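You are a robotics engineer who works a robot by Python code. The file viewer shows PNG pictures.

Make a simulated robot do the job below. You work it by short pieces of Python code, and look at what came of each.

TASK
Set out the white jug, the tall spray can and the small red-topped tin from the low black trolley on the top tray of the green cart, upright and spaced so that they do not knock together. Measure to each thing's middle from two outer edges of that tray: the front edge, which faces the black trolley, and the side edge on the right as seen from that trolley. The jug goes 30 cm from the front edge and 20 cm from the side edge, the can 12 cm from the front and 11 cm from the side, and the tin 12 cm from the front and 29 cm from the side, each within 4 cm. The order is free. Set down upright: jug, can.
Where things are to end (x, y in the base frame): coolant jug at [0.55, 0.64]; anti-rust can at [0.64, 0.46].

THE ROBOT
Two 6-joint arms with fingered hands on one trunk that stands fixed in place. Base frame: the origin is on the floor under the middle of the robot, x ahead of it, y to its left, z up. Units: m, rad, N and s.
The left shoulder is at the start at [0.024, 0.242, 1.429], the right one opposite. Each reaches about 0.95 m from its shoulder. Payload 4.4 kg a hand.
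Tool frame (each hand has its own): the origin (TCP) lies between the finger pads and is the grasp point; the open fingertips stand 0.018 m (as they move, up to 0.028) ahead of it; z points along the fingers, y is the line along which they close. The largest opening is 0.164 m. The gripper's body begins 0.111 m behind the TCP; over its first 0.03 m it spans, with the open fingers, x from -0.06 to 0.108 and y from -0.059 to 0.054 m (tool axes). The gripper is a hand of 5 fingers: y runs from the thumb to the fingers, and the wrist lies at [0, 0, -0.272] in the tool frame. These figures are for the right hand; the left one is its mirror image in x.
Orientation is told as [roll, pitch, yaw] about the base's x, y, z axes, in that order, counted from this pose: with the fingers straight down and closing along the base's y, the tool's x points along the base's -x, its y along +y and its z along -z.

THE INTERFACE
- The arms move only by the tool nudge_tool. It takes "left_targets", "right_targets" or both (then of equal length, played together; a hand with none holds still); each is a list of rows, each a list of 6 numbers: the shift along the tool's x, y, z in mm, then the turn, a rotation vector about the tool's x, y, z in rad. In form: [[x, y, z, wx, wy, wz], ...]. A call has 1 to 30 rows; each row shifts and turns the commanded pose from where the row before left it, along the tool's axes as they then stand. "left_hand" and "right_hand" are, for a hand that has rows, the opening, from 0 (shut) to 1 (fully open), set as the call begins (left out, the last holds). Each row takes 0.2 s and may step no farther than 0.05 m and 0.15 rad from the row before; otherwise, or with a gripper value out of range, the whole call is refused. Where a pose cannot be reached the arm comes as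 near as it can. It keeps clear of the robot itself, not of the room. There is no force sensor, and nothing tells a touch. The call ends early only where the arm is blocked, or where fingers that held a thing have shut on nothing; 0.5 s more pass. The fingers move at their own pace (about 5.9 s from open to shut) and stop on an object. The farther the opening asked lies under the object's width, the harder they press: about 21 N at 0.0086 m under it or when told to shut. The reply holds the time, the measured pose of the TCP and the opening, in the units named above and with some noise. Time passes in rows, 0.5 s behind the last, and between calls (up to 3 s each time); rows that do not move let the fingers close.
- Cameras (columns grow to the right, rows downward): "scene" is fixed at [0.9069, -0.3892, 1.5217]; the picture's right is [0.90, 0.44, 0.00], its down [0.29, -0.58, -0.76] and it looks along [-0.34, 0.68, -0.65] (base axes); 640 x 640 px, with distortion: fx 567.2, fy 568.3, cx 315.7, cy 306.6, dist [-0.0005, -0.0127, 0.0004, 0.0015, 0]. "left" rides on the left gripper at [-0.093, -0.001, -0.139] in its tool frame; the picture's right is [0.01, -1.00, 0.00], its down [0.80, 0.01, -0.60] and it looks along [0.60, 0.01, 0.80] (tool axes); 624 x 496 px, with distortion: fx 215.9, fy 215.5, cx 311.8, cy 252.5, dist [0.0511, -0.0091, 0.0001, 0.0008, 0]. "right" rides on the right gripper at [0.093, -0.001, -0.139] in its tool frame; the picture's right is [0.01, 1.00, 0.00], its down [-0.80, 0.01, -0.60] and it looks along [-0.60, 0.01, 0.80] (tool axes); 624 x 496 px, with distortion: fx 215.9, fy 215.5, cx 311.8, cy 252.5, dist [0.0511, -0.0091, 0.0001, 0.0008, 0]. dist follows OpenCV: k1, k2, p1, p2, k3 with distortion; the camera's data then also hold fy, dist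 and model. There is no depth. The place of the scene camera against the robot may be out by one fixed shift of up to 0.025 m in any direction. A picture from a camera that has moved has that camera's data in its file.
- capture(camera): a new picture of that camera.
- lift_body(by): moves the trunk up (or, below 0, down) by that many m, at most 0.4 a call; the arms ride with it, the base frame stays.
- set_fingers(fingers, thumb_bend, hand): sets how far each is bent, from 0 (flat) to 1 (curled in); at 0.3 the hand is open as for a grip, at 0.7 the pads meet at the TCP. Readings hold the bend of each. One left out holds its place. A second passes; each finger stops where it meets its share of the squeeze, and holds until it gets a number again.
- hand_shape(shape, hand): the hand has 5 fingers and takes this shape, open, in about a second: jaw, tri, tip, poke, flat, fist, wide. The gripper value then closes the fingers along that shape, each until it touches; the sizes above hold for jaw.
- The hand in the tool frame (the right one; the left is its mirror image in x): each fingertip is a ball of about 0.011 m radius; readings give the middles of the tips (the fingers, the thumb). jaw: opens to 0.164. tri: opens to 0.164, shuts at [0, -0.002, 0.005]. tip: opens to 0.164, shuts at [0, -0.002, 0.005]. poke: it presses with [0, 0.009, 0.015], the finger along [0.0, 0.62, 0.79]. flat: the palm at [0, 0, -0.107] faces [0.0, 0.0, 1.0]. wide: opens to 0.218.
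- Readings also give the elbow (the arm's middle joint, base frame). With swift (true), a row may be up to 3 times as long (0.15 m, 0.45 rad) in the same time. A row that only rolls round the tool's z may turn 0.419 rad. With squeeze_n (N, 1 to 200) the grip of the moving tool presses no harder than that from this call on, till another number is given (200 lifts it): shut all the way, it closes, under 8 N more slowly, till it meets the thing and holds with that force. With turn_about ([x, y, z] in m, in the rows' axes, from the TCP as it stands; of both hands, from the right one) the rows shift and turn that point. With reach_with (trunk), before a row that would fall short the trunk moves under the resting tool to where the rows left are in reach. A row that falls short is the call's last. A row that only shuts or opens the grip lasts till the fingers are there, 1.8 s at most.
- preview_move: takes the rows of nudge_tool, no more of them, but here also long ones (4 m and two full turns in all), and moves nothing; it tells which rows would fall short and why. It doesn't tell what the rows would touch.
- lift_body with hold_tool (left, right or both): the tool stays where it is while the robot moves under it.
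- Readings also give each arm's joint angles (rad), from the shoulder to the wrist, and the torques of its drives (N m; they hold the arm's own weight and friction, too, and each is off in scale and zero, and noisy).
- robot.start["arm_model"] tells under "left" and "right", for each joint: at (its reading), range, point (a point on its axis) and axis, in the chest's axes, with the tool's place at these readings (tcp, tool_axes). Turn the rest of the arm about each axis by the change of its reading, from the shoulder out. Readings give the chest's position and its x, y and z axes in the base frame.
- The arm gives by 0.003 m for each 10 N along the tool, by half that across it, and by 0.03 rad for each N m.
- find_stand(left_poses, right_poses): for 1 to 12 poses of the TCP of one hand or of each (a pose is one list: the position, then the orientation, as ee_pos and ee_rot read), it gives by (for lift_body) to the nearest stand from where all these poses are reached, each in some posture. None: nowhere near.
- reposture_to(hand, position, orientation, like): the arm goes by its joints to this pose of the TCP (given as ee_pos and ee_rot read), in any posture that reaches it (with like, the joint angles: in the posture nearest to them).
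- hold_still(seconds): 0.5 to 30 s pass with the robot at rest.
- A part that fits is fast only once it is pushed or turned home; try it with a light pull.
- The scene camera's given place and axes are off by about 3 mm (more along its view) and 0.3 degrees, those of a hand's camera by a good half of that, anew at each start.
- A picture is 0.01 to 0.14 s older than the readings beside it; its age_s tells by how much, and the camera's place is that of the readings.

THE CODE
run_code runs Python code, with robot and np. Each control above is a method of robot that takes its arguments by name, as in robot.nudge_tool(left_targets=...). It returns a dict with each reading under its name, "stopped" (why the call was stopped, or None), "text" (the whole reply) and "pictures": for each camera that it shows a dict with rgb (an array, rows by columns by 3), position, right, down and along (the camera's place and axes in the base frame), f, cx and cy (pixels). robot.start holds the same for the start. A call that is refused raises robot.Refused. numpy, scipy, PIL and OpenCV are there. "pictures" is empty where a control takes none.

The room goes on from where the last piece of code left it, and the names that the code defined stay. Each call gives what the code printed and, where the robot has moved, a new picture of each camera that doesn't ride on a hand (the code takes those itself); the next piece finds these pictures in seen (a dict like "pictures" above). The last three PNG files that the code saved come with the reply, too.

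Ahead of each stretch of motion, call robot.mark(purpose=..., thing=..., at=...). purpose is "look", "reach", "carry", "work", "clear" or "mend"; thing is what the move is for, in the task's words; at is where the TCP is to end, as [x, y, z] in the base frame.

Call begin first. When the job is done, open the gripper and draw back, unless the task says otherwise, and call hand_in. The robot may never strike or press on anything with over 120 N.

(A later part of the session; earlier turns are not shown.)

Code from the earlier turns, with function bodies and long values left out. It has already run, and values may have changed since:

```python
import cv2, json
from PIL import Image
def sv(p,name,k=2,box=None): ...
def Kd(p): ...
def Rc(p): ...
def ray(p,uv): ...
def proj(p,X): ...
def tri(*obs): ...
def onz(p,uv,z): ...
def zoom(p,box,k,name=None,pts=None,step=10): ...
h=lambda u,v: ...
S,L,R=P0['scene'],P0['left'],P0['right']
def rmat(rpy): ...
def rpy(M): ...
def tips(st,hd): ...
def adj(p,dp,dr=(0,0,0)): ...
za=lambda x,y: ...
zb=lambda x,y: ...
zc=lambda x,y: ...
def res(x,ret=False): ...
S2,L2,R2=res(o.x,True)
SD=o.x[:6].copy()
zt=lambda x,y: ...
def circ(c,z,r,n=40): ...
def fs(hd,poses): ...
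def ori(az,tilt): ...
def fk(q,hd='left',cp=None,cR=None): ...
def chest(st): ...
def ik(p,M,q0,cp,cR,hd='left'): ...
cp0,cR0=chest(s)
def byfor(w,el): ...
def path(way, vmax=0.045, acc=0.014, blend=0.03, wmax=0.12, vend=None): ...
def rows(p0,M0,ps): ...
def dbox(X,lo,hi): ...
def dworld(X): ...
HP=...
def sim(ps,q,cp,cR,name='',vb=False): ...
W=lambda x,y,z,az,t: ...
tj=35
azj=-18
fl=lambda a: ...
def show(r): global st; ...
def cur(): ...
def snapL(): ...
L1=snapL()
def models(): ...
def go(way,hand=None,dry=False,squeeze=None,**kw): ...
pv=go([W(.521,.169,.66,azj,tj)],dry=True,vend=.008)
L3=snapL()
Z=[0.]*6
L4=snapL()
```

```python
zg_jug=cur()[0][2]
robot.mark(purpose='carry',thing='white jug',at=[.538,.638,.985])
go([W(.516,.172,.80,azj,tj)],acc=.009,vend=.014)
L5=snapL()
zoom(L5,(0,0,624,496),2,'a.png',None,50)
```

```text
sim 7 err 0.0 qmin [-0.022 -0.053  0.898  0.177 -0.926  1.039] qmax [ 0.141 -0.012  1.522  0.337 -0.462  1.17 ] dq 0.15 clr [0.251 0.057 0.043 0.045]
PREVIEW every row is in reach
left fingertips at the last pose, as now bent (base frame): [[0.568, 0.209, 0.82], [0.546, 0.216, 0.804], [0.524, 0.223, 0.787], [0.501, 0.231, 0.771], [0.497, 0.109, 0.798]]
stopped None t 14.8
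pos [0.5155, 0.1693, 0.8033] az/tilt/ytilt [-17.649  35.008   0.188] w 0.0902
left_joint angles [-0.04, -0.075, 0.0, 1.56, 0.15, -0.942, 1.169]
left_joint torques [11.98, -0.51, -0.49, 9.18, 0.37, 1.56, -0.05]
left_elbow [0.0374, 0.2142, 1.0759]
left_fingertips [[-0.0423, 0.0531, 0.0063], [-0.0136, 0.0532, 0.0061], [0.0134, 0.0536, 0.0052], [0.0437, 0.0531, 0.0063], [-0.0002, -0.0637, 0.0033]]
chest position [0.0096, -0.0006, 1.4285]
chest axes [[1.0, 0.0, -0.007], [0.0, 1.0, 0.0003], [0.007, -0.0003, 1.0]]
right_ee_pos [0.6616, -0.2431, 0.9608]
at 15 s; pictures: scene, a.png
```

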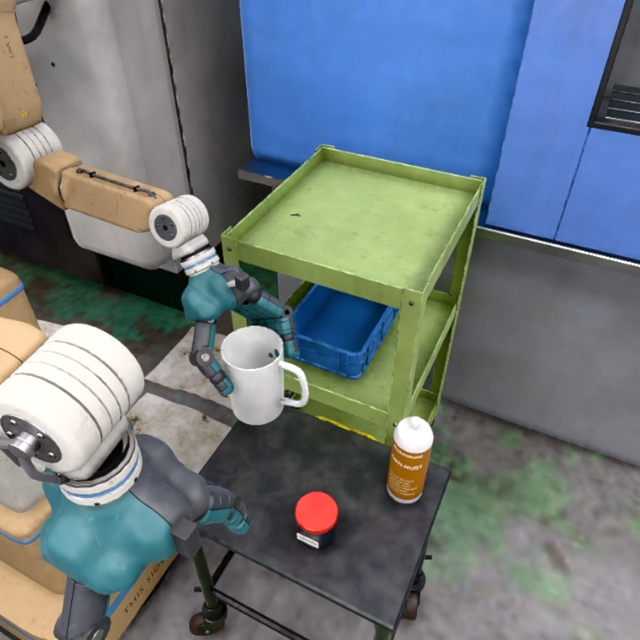

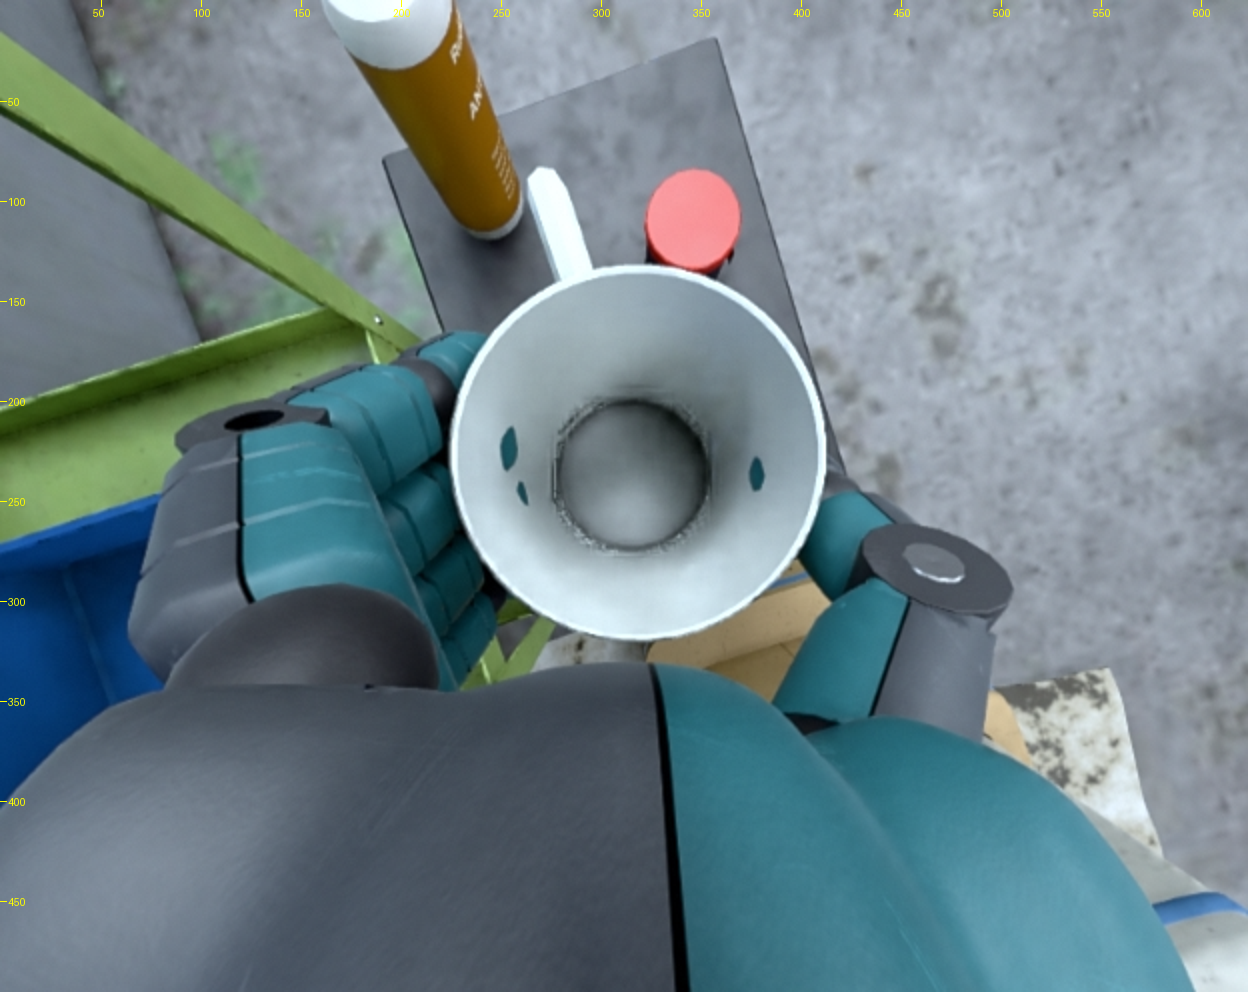

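```python
z1=lambda x,y:(220+x/5-.5,90+y/5-.5)
print('corner ++',tri((S2,za(1178,552)),(L1,z1(81,258)),(L5,h(382,159))))
print('corner +-',tri((S2,h(787,1258)),(R2,h(775,446)),(L1,z1(613,63)),(L5,h(717,37))))
print('corner --',tri((L2,zc(620,616)),(L1,z1(847,797)),(L3,h(976,508))))
print('bolt',tri((S2,za(900,322)),(R2,zb(597,696)),(L3,h(238,222)),(L5,h(378,321))))
def cyl(c,r,z0,z1): return np.r_[circ(c,z0,r),circ(c,z1,r)]
TIN=np.array([.692,.060]);CAN=np.array([.803,.210])
m=np.r_[circ(TIN,.629,.0355),circ(TIN,.554,.033),circ(CAN,.554,.030),circ(CAN,.718,.032)]
zoom(L5,(140,0,420,160),5,'a.png',proj(L5,m))
zoom(L4,(140,0,440,130),4,'b.png',proj(L4,m))
zoom(S,(275,400,455,570),5,'c.png',proj(S2,m))
```

```text
corner ++ (array([0.869, 0.288, 0.555]), [0.0003, 0.0011, 0.0013])
corner +- (array([ 0.868, -0.029,  0.558]), [0.0019, 0.0031, 0.0022, 0.0019])
corner -- (array([ 0.435, -0.029,  0.555]), [0.0016, 0.0013, 0.0016])
bolt (array([0.734, 0.338, 0.561]), [0.0017, 0.0008, 0.0021, 0.0015])
at 15 s; pictures: a.png, b.png, c.png
```

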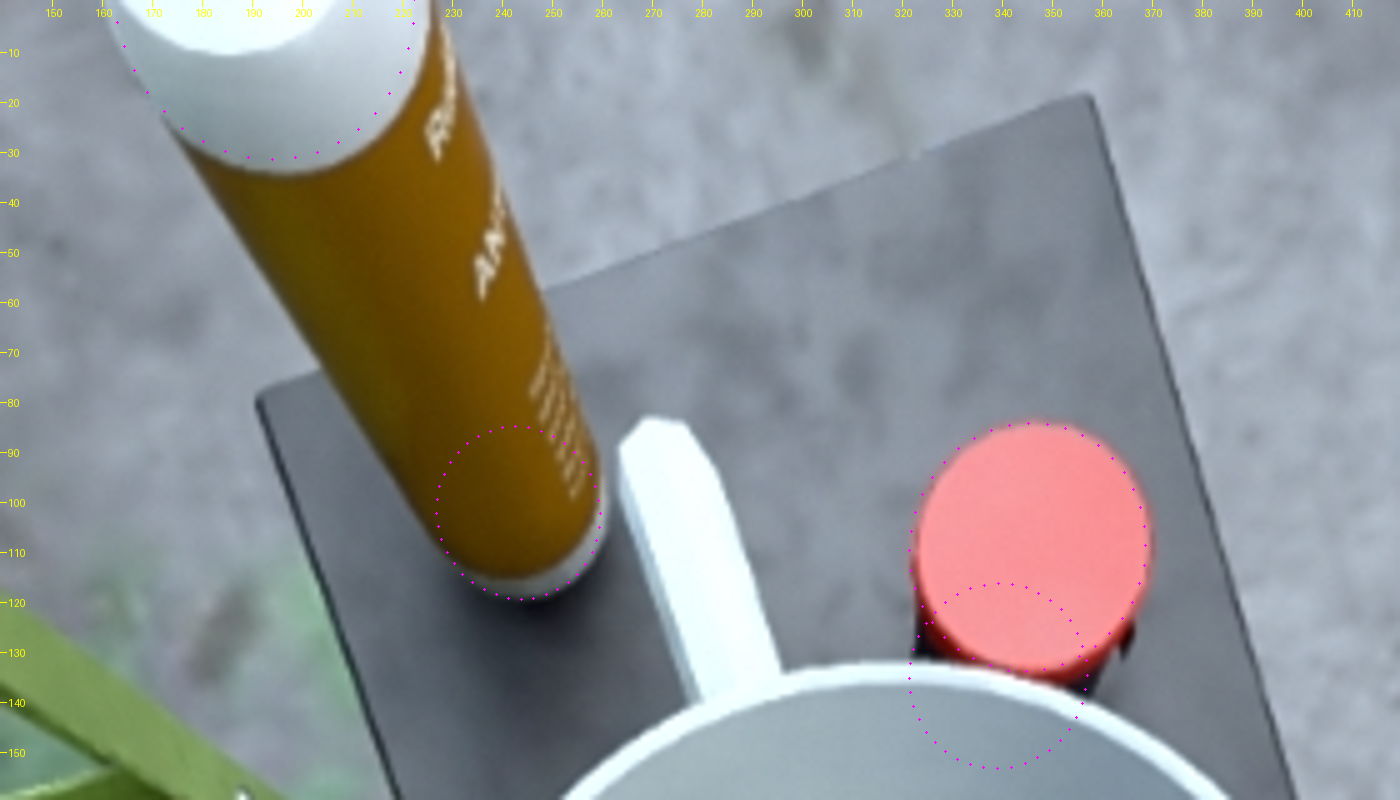

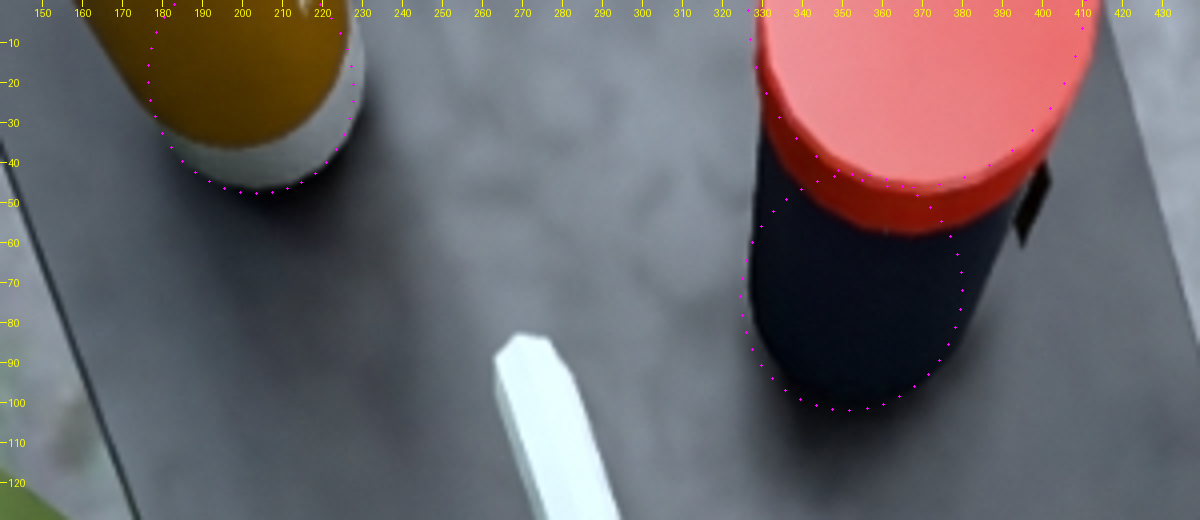

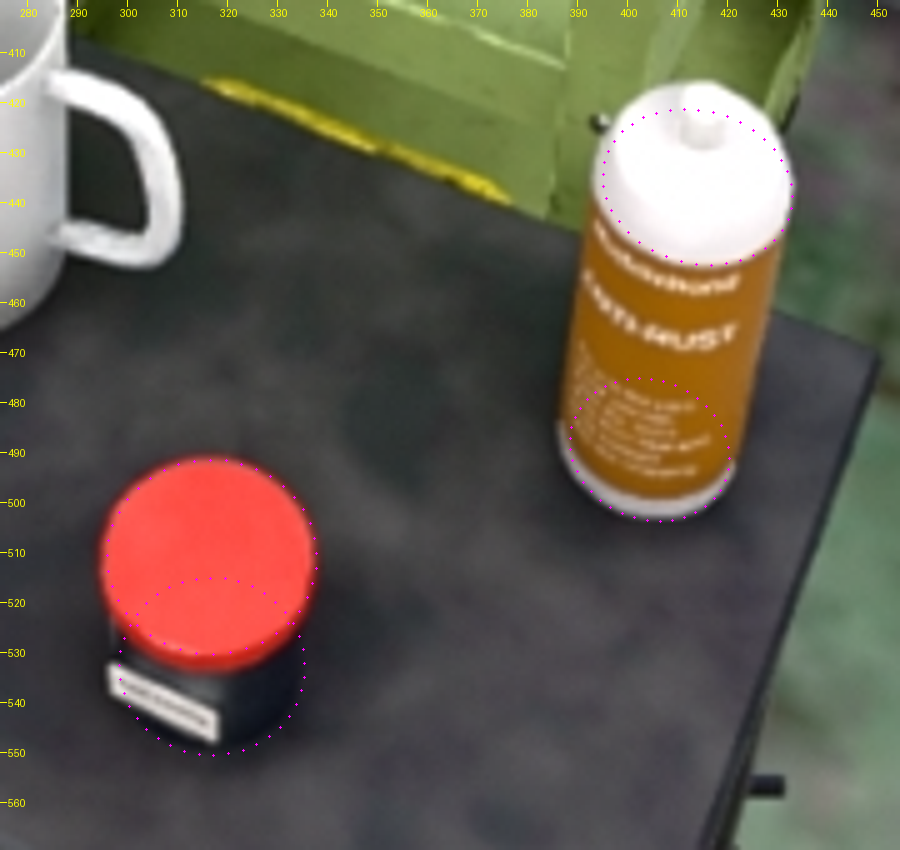

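```python
TIN=np.array([.691,.059]);CAN=np.array([.802,.209]);ZT=.556;ZF=.880
azp=28
def tcp_for(c,az,ahead,side):
    a=np.radians(az);return np.array(c)-ahead*np.array([np.cos(a),np.sin(a)])-side*np.array([-np.sin(a),np.cos(a)])
pj=tcp_for([.547,.638],azp,.008,-.005);print(pj)
robot.mark(purpose='carry',thing='white jug',at=[*fl(pj),.985])
go([W(.535,.19,1.09,-12,tj),W(*pj,1.075,azp,tj),W(*pj,.988,azp,tj)],vend=.006)
L6=snapL()
zoom(L6,(0,0,624,496),2,'a.png',None,50)
```

```text
[0.538 0.639]
sim 23 err 0.0 qmin [-0.029 -0.071  1.472  0.094 -1.753  1.182] qmax [ 0.225  1.094  2.159  0.77  -0.962  2.185] dq 0.16 clr [0.221 0.107 0.092 0.041]
PREVIEW every row is in reach
left fingertips at the last pose, as now bent (base frame): [[0.546, 0.706, 1.002], [0.525, 0.695, 0.986], [0.505, 0.684, 0.97], [0.484, 0.673, 0.953], [0.568, 0.585, 0.981]]
stopped None t 20.3
pos [0.5366, 0.6418, 0.9833] az/tilt/ytilt [27.831 34.779 -0.141] w 0.0902
left_joint angles [0.045, 0.955, 0.0, 1.517, 0.656, -1.037, 2.112]
left_joint torques [11.84, 21.37, -0.47, 5.08, -0.88, 1.26, -0.05]
left_elbow [0.0627, 0.5336, 1.2268]
left_fingertips [[-0.0423, 0.0531, 0.0063], [-0.0136, 0.0532, 0.0061], [0.0134, 0.0536, 0.0052], [0.0437, 0.0531, 0.0063], [-0.0002, -0.0637, 0.0033]]
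chest position [0.0093, 0.0034, 1.4272]
chest axes [[1.0, 0.0, -0.0073], [0.0, 1.0, -0.0027], [0.0073, 0.0027, 1.0]]
right_ee_pos [0.6631, -0.2414, 0.9596]
at 20 s; pictures: scene, a.png
```

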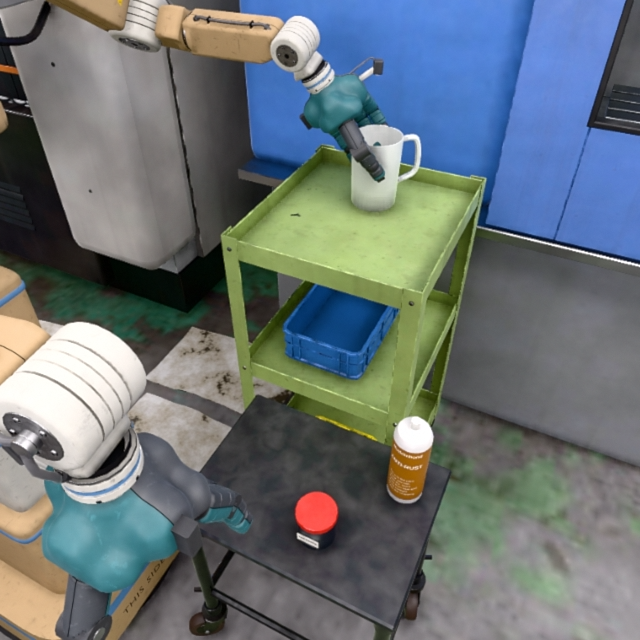

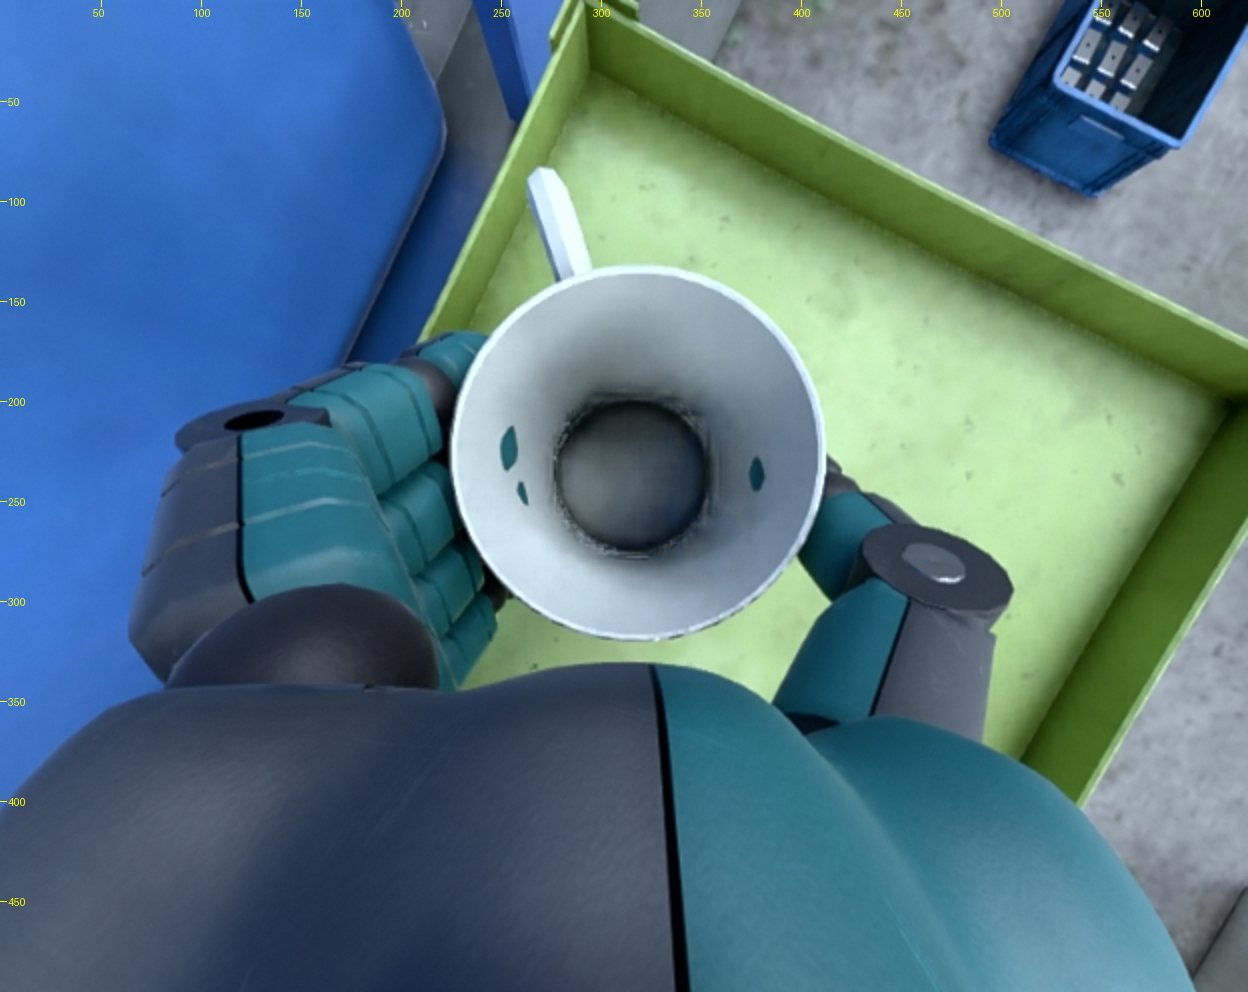

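```python
def ortho(p,z,x0=.35,x1=.76,y0=.33,y1=.79,r=.001):
    X,Y=np.meshgrid(np.arange(x0,x1,r),np.arange(y1,y0,-r));uv=proj(p,np.c_[X.ravel(),Y.ravel(),np.full(X.size,z)]).astype(np.float32)
    return cv2.remap(p['rgb'],uv[:,0].reshape(X.shape),uv[:,1].reshape(X.shape),cv2.INTER_CUBIC)
def enh(im):
    g=im[...,1].astype(float);return np.clip(128+10*(cv2.GaussianBlur(g,(0,0),1.2)-cv2.GaussianBlur(g,(0,0),8)),0,255).astype(np.uint8)
ims=[enh(ortho(p,.878)) for p in(S2,L2,L6)]
Image.fromarray(np.hstack(ims)).save('a.png')
for z in(.872,.876,.88,.884):
    print(z,onz(L6,h(591,68),z),onz(L6,h(1228,403),z),onz(L2,(206,170.5),z),onz(L2,(415.5,165.5),z))
Sn=adj(seen['scene'],SD[:3],SD[3:]);c=cur()[0][:2]+np.array([.547,.638])-pj;dz=cur()[0][2]-zg_jug
zoom(Sn,(320,105,440,225),8,'b.png',proj(Sn,np.r_[circ(c,.709+dz,.052),circ(c,ZT+dz,.044)]))
```

```text
0.872 [0.748 0.773 0.872] [0.746 0.341 0.872] [0.353 0.777 0.872] [0.357 0.343 0.872]
0.876 [0.745 0.771 0.876] [0.743 0.345 0.876] [0.355 0.775 0.876] [0.358 0.345 0.876]
0.88 [0.742 0.769 0.88 ] [0.74  0.349 0.88 ] [0.356 0.773 0.88 ] [0.359 0.347 0.88 ]
0.884 [0.739 0.767 0.884] [0.737 0.353 0.884] [0.357 0.771 0.884] [0.361 0.349 0.884]
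at 20 s; pictures: a.png, b.png
```

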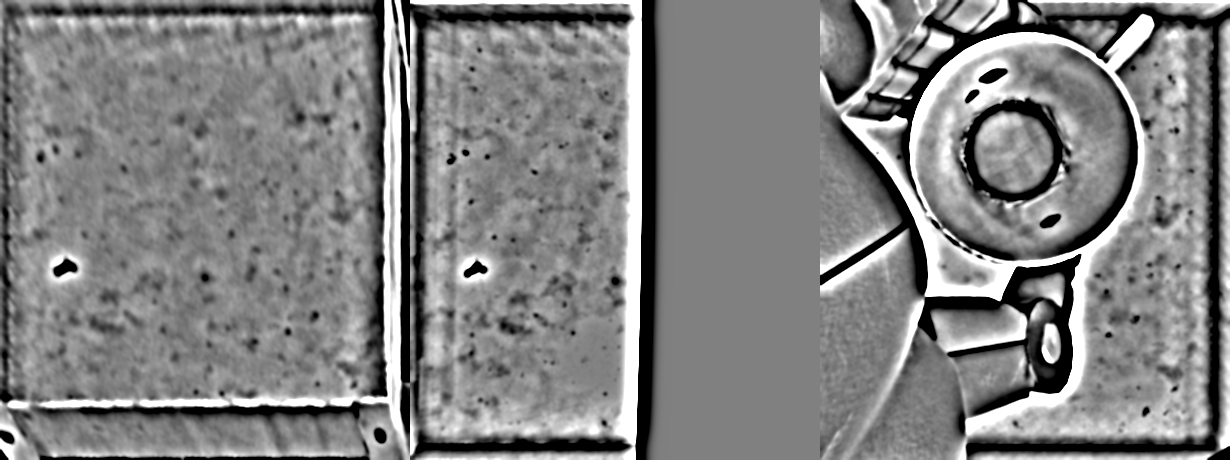

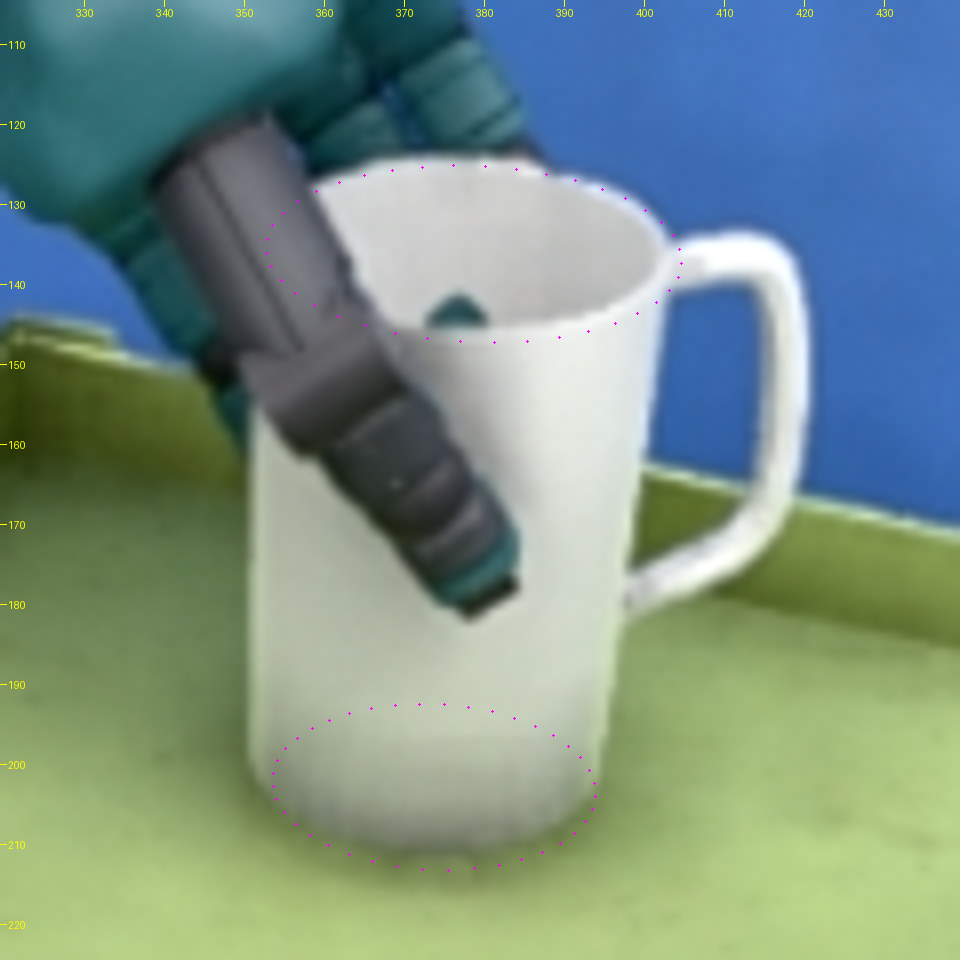

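```python
tc=50;azc=5
pc=tcp_for(CAN,azc,.005,-.003);print(pc)
p0,M0=cur()
way=[W(.475,.609,1.13,azp,tj),W(.715,.19,1.065,azc,tc)]
ps=path([(p0,M0)]+way)
jc=np.array([.546,.641])
for p,M in ps:
    X=p+np.r_[HP,[[x,.075,.012] for x in(-.05,0,.05)],[[0,-.08,.012]]]@M.T
    print(p,round(np.hypot(np.maximum(np.linalg.norm(X[:,:2]-jc,axis=1)-.052,0),np.maximum(X[:,2]-1.032,0)).min(),3))
q=sim(ps,np.array(st['left_joint angles']),*chest(st),'out')
cpl=cp0+[0,0,-.32]
q=sim(path([W(.715,.19,.745,azc,tc),W(*pc,.675,azc,tc)]),q,cpl,cR0,'in',True)
print(fs('left',[[*pc,.675]+list(rpy(ori(azc,tc))),[.715,.19,.745]+list(rpy(ori(azc,tc)))]))
go(way,dry=True);
```

```text
[0.797 0.212]
[0.533 0.64  0.992] 0.023
[0.524 0.635 1.013] 0.024
[0.51  0.628 1.047] 0.03
[0.493 0.618 1.087] 0.059
[0.487 0.595 1.121] 0.087
[0.506 0.555 1.121] 0.073
[0.528 0.517 1.116] 0.063
[0.549 0.479 1.11 ] 0.059
[0.571 0.441 1.104] 0.072
[0.593 0.403 1.098] 0.098
[0.615 0.365 1.092] 0.132
[0.637 0.327 1.086] 0.17
[0.659 0.289 1.08 ] 0.211
[0.68  0.25  1.074] 0.251
[0.699 0.218 1.069] 0.283
[0.71  0.198 1.066] 0.304
[0.715 0.19  1.065] 0.313
out 17 err 0.0 qmin [-0.139 -0.032  1.502 -0.191 -1.488  1.795] qmax [ 0.456  1.419  2.005  0.904 -1.05   2.492] dq 0.19 clr [0.197 0.196 0.223 0.061]
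[0.721 0.191 0.74 ] [ 0.467 -0.024  0.     1.568 -0.186 -1.16   1.803] [0.121 0.079 0.09  0.038] 0.0
[0.734 0.195 0.729] [ 0.492 -0.004  0.     1.492 -0.173 -1.109  1.82 ] [0.111 0.073 0.086 0.038] 0.0
[0.756 0.201 0.71 ] [ 0.536  0.025  0.     1.362 -0.156 -1.025  1.846] [0.095 0.064 0.08  0.032] 0.0
[0.778 0.206 0.691] [ 0.589  0.05   0.     1.217 -0.142 -0.933  1.87 ] [0.079 0.055 0.075 0.029] 0.0
[0.791 0.21  0.68 ] [ 0.628  0.064  0.     1.115 -0.134 -0.87   1.885] [0.069 0.052 0.071 0.026] 0.0
[0.797 0.212 0.675] [ 0.646  0.07   0.     1.07  -0.131 -0.842  1.892] [0.065 0.05  0.07  0.026] 0.0
in 6 err 0.0 qmin [ 0.467 -0.024  1.07  -0.186 -1.16   1.803] qmax [ 0.646  0.07   1.568 -0.131 -0.842  1.892] dq 0.14 clr [0.065 0.05  0.07  0.026]
by: -0.5
sim 17 err 0.0 qmin [-0.139 -0.032  1.502 -0.191 -1.488  1.795] qmax [ 0.456  1.419  2.005  0.904 -1.05   2.492] dq 0.19 clr [0.197 0.196 0.223 0.061]
PREVIEW every row is in reach
left fingertips at the last pose, as now bent (base frame): [[0.743, 0.245, 1.095], [0.724, 0.243, 1.073], [0.706, 0.242, 1.051], [0.688, 0.24, 1.029], [0.723, 0.126, 1.064]]
at 20 s; pictures: scene
```

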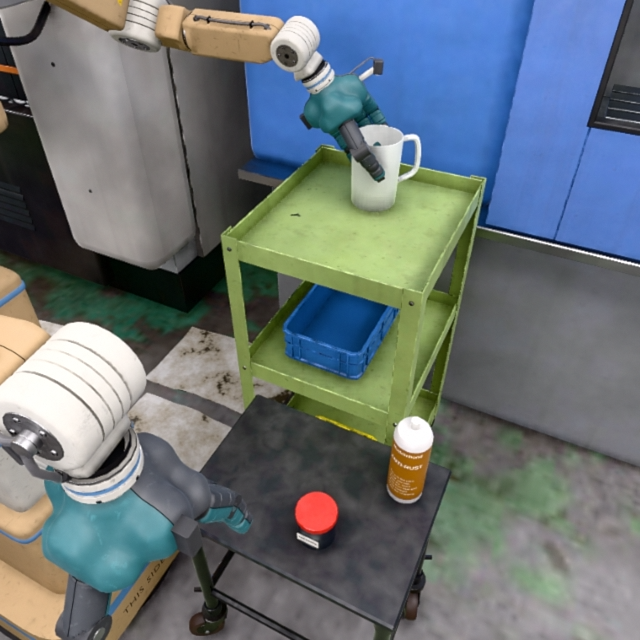

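```python
def down_row(mm):
    M=cur()[1];return fl(np.r_[M.T@[0,0,-mm],0,0,0])
show(robot.nudge_tool(left_targets=[down_row(2.5)]))
robot.mark(purpose='clear',thing='white jug',at=[.475,.609,1.13])
show(robot.nudge_tool(left_targets=[Z],left_hand=.8))
L7=snapL();zoom(L7,(0,0,624,496),1,'a.png',None,50)
assert st['left_grip_width']>.122
robot.mark(purpose='reach',thing='tall spray can',at=[*fl(pc),.675])
go([W(.475,.609,1.125,azp,tj),W(.715,.19,1.065,azc,tc)],acc=.011)
```

```text
stopped None t 20.8
pos [0.5348, 0.6403, 0.9816] az/tilt/ytilt [27.716 34.779 -0.141] w 0.0902
left_joint angles [0.047, 0.949, 0.0, 1.513, 0.651, -1.035, 2.108]
left_joint torques [12.75, 20.72, -0.43, 5.51, -0.95, 1.28, -0.09]
left_elbow [0.0657, 0.5305, 1.2267]
left_fingertips [[-0.0423, 0.0531, 0.0063], [-0.0136, 0.0532, 0.0061], [0.0134, 0.0536, 0.0052], [0.0437, 0.0531, 0.0063], [-0.0002, -0.0637, 0.0033]]
chest position [0.0092, 0.0033, 1.4272]
chest axes [[1.0, 0.0, -0.0072], [0.0, 1.0, -0.0027], [0.0072, 0.0027, 1.0]]
right_ee_pos [0.6631, -0.2414, 0.9597]
stopped None t 22.7
pos [0.5348, 0.6401, 0.9817] az/tilt/ytilt [27.946 34.893 -0.141] w 0.1327
left_joint angles [0.047, 0.949, 0.0, 1.513, 0.651, -1.033, 2.108]
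left_joint torques [12.16, 20.8, -0.52, 4.87, -0.82, 1.18, -0.13]
left_elbow [0.0657, 0.5305, 1.2267]
left_fingertips [[-0.043, 0.0757, 0.007], [-0.0139, 0.076, 0.0079], [0.0142, 0.0765, 0.007], [0.0437, 0.0757, 0.007], [0.0001, -0.08, 0.0037]]
chest position [0.0091, 0.0032, 1.4272]
chest axes [[1.0, 0.0, -0.0072], [0.0, 1.0, -0.0026], [0.0072, 0.0026, 1.0]]
right_ee_pos [0.663, -0.2414, 0.9596]
sim 18 err 0.0 qmin [-0.137 -0.031  1.502 -0.191 -1.478  1.795] qmax [ 0.456  1.374  1.999  0.887 -1.045  2.469] dq 0.18 clr [0.197 0.196 0.219 0.06 ]
PREVIEW every row is in reach
left fingertips at the last pose, as now bent (base frame): [[0.743, 0.27, 1.093], [0.724, 0.268, 1.071], [0.706, 0.266, 1.05], [0.688, 0.265, 1.027], [0.726, 0.111, 1.063]]
stopped None t 27.4
pos [0.7162, 0.191, 1.0648] az/tilt/ytilt [ 5.042 49.905  0.   ] w 0.1327
left_joint angles [0.442, -0.037, 0.0, 1.634, -0.192, -1.194, 1.785]
left_joint torques [19.61, 2.35, -0.46, 8.67, -0.51, 1.91, -0.18]
left_elbow [0.2002, 0.2143, 1.12]
left_fingertips [[-0.043, 0.0757, 0.007], [-0.0139, 0.076, 0.0079], [0.0142, 0.0765, 0.007], [0.0437, 0.0757, 0.007], [0.0001, -0.08, 0.0037]]
chest position [0.0108, -0.0013, 1.4283]
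chest axes [[1.0, 0.0, -0.0083], [0.0, 1.0, 0.0004], [0.0083, -0.0004, 1.0]]
right_ee_pos [0.6618, -0.2434, 0.9595]
at 27 s; pictures: scene, a.png
```

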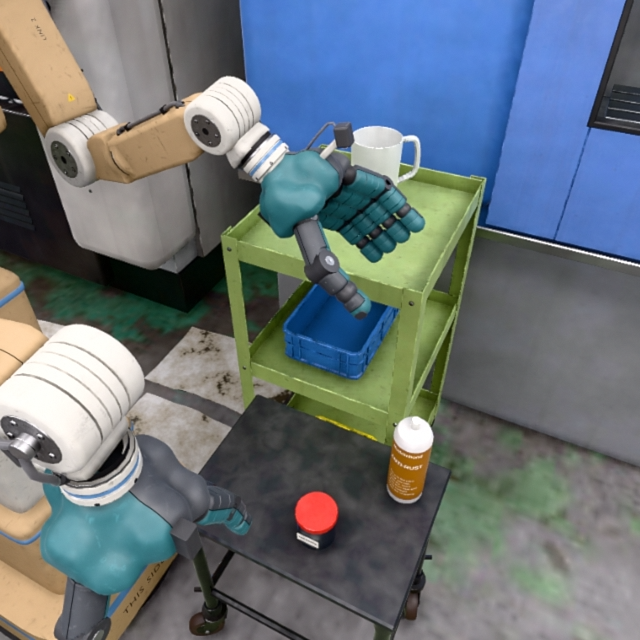

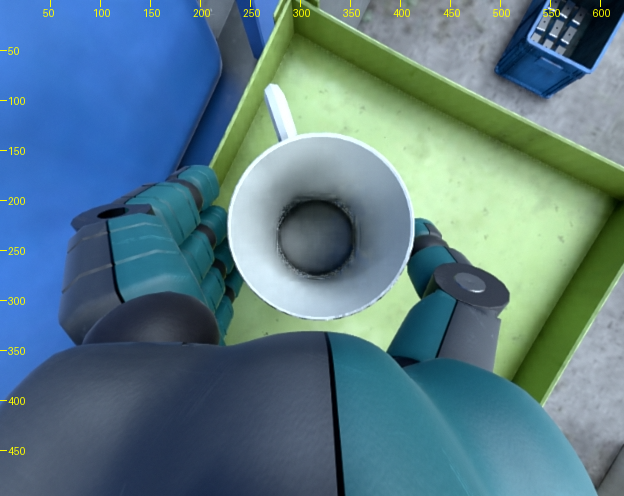

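```python
show(robot.lift_body(by=-.32))
L8=snapL()
def models(): return np.r_[circ(TIN,.629,.0355),circ(CAN,ZT,.032),circ(CAN,.717,.033),[[*CAN,.763]]]
zoom(L8,(0,0,624,496),2,'a.png',proj(L8,models()),50)
Image.fromarray(np.hstack([np.array(zoom(p,(215,120,425,330),3)) for p in(L6,L7)])).save('b.png')
```

```text
stopped None t 31.9
pos [0.7163, 0.1933, 0.7469] az/tilt/ytilt [ 4.892 49.905 -0.074] w 0.1327
left_joint angles [0.473, -0.026, 0.0, 1.716, -0.192, -1.23, 1.784]
left_joint torques [17.85, 2.94, -0.38, 8.87, -0.51, 1.99, -0.13]
left_elbow [0.2066, 0.2176, 0.7895]
left_fingertips [[-0.043, 0.0757, 0.007], [-0.0139, 0.076, 0.0079], [0.0142, 0.0765, 0.007], [0.0437, 0.0757, 0.007], [0.0001, -0.08, 0.0037]]
chest position [0.0285, -0.0004, 1.1075]
chest axes [[0.9964, 0.0, -0.0844], [0.0, 1.0, 0.0004], [0.0844, -0.0004, 0.9964]]
right_ee_pos [0.66, -0.2434, 0.6418]
at 32 s; pictures: scene, a.png, b.png
```

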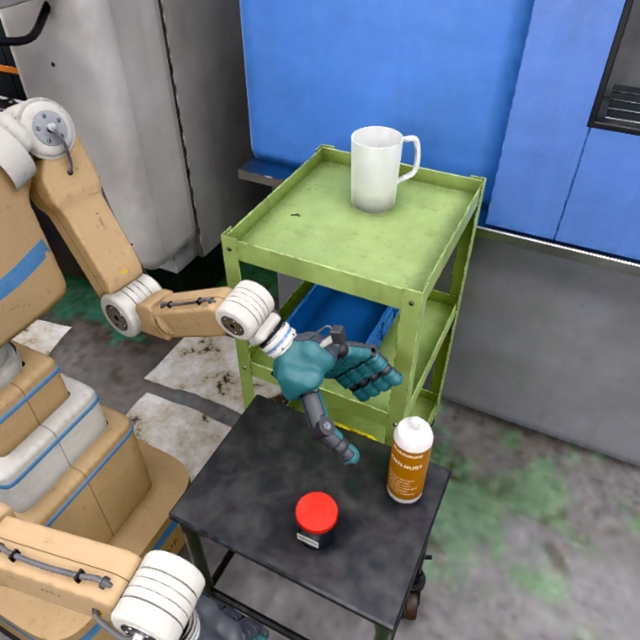

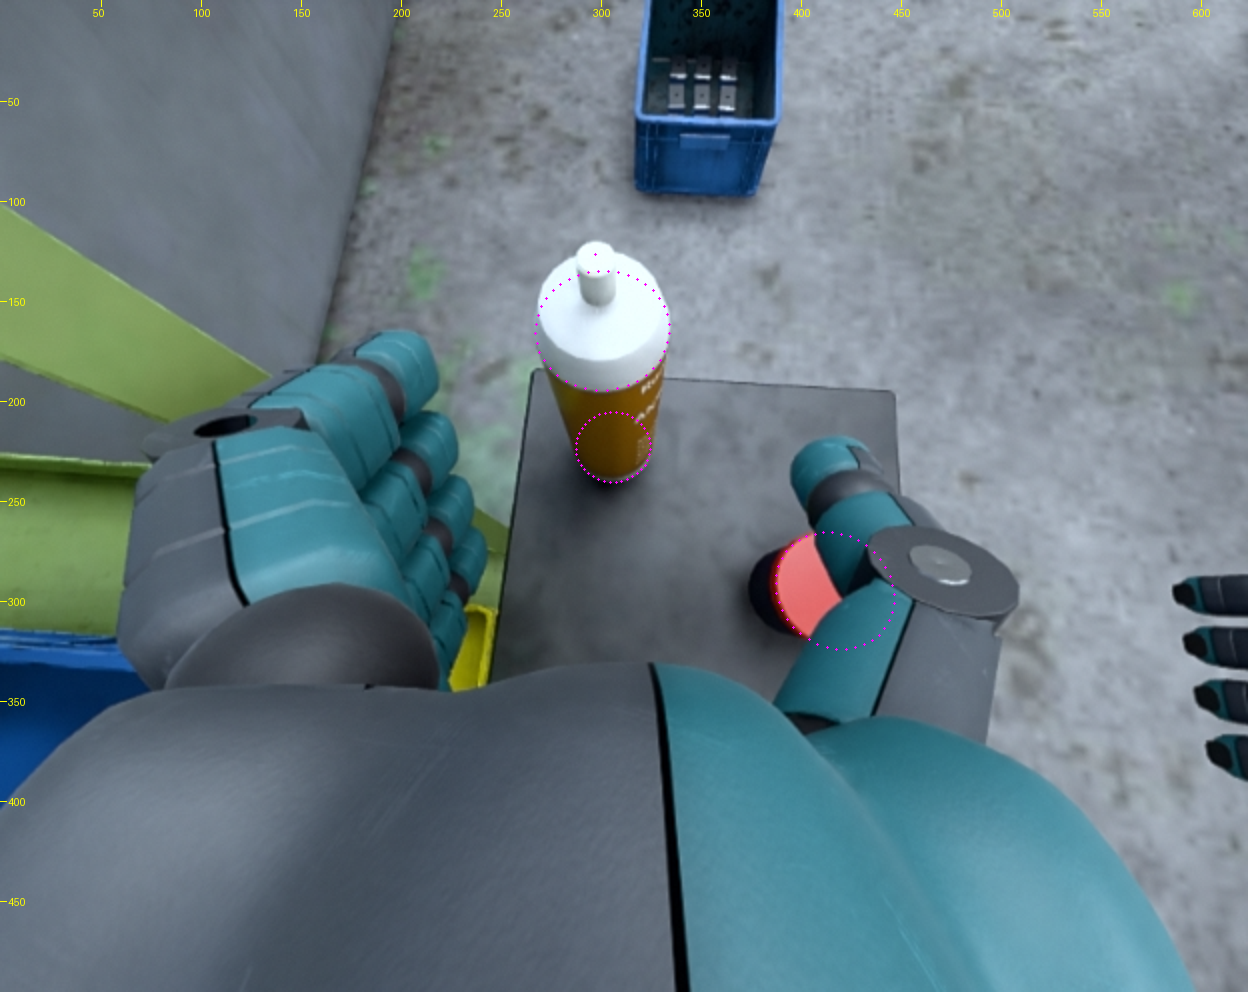

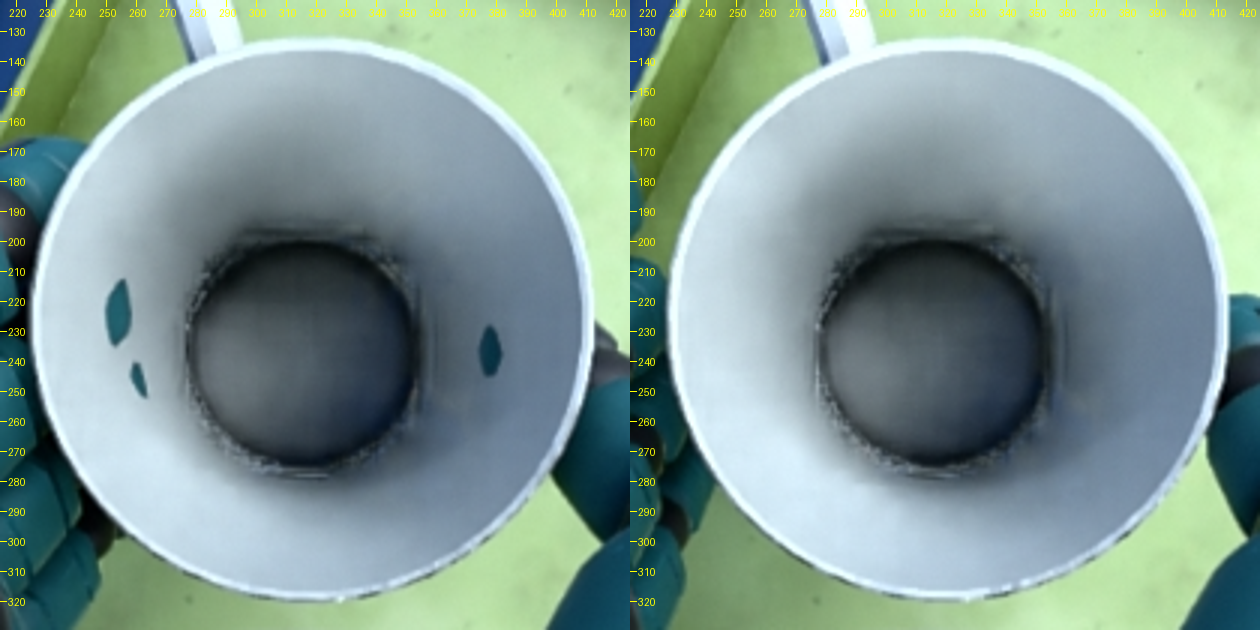

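```python
DZ=.320
CAN=np.array([.8015,.209]);pc=tcp_for(CAN,azc,.004,-.003)
go([W(*pc,.675,azc,tc)],hand=.64,acc=.010,vend=.007)
L9=snapL()
zoom(L9,(0,0,624,496),2,'a.png',proj(L9,models()),50)
```

```text
sim 7 err 0.0 qmin [ 0.494  0.004  1.186 -0.166 -1.198  1.803] qmax [ 0.654  0.087  1.655 -0.12  -0.889  1.887] dq 0.12 clr [0.063 0.048 0.069 0.026]
PREVIEW every row is in reach
left fingertips at the last pose, as now bent (base frame): [[0.824, 0.288, 0.702], [0.805, 0.286, 0.68], [0.787, 0.284, 0.658], [0.769, 0.283, 0.636], [0.808, 0.13, 0.671]]
stopped None t 33.8
pos [0.7969, 0.2093, 0.6743] az/tilt/ytilt [ 4.892 49.905 -0.074] w 0.1054
left_joint angles [0.635, 0.073, 0.0, 1.237, -0.133, -0.918, 1.881]
left_joint torques [21.03, 5.66, -0.74, 9.85, -0.67, 1.86, -0.18]
left_elbow [0.2632, 0.2434, 0.8217]
left_fingertips [[-0.0428, 0.0647, 0.0072], [-0.0143, 0.0643, 0.0074], [0.014, 0.0637, 0.0067], [0.0431, 0.0633, 0.0073], [-0.0002, -0.0665, 0.0037]]
chest position [0.0287, -0.0006, 1.1069]
chest axes [[0.9964, 0.0, -0.0852], [0.0, 1.0, 0.0002], [0.0852, -0.0002, 0.9964]]
right_ee_pos [0.662, -0.2431, 0.6397]
at 34 s; pictures: scene, a.png
```

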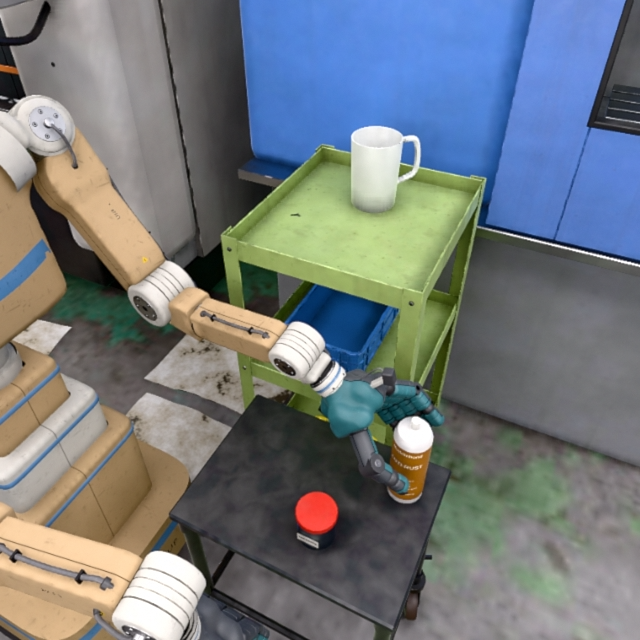

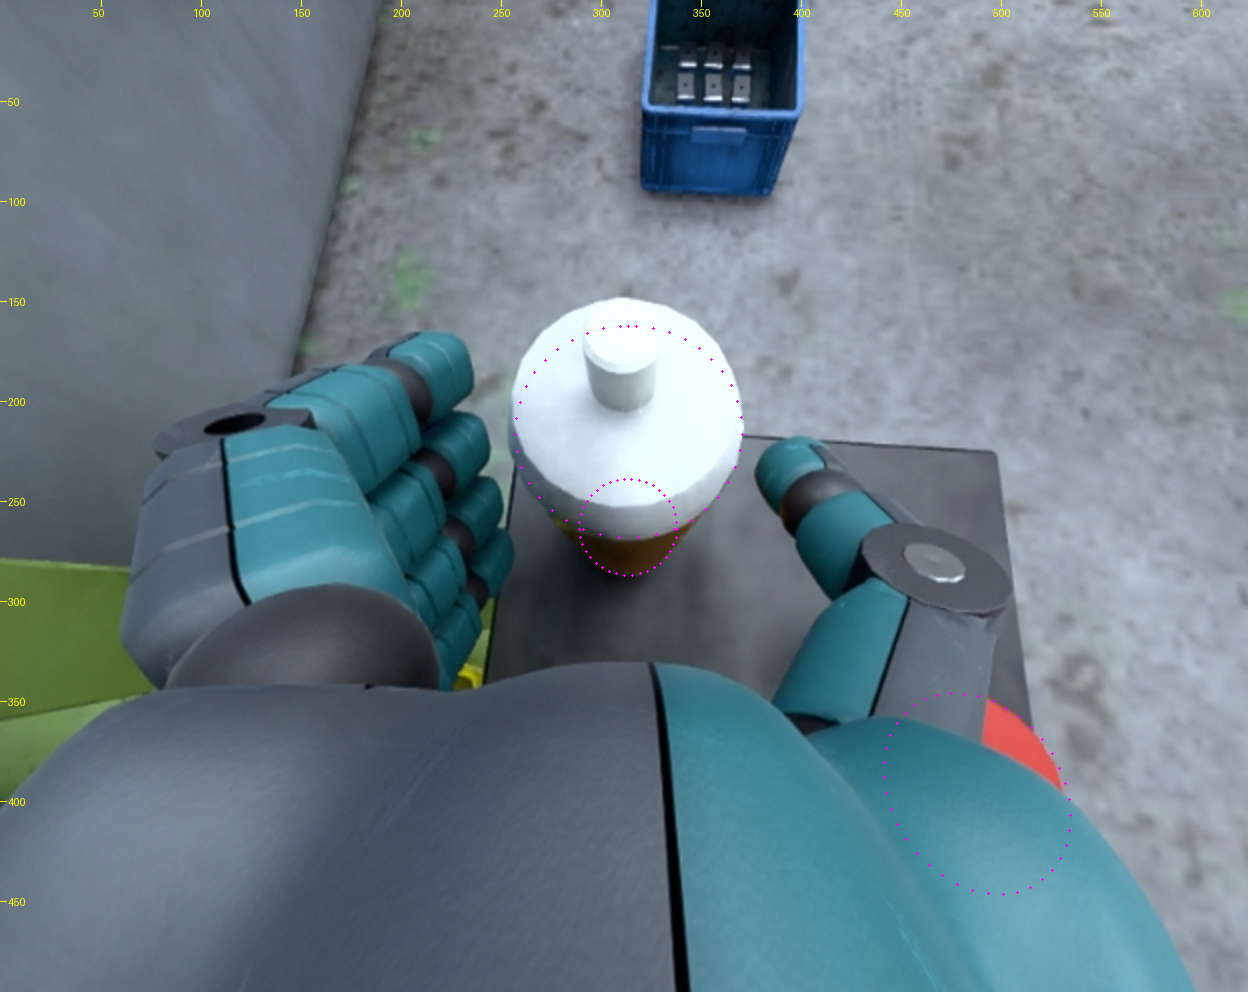

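```python
show(robot.nudge_tool(left_targets=[[0,2.5,0,0,0,0]]+[Z]*7,left_hand=0.0))
L10=snapL()
zoom(L10,(0,0,624,496),2,'a.png',proj(L10,models()),50)
```

```text
stopped None t 35.9
pos [0.7969, 0.2111, 0.6738] az/tilt/ytilt [ 4.892 49.905 -0.074] w 0.0597
left_joint angles [0.634, 0.079, 0.0, 1.237, -0.129, -0.916, 1.88]
left_joint torques [21.73, 5.29, -0.34, 9.27, -0.59, 1.79, -0.11]
left_elbow [0.2564, 0.243, 0.8205]
left_fingertips [[-0.0426, 0.0385, 0.0069], [-0.0141, 0.0384, 0.0068], [0.0142, 0.0392, 0.0069], [0.0425, 0.0389, 0.007], [-0.0002, -0.0484, 0.0043]]
chest position [0.0287, -0.0007, 1.1069]
chest axes [[0.9964, 0.0, -0.0852], [0.0, 1.0, 0.0003], [0.0852, -0.0003, 0.9964]]
right_ee_pos [0.6621, -0.2432, 0.6397]
at 36 s; pictures: scene, a.png
```

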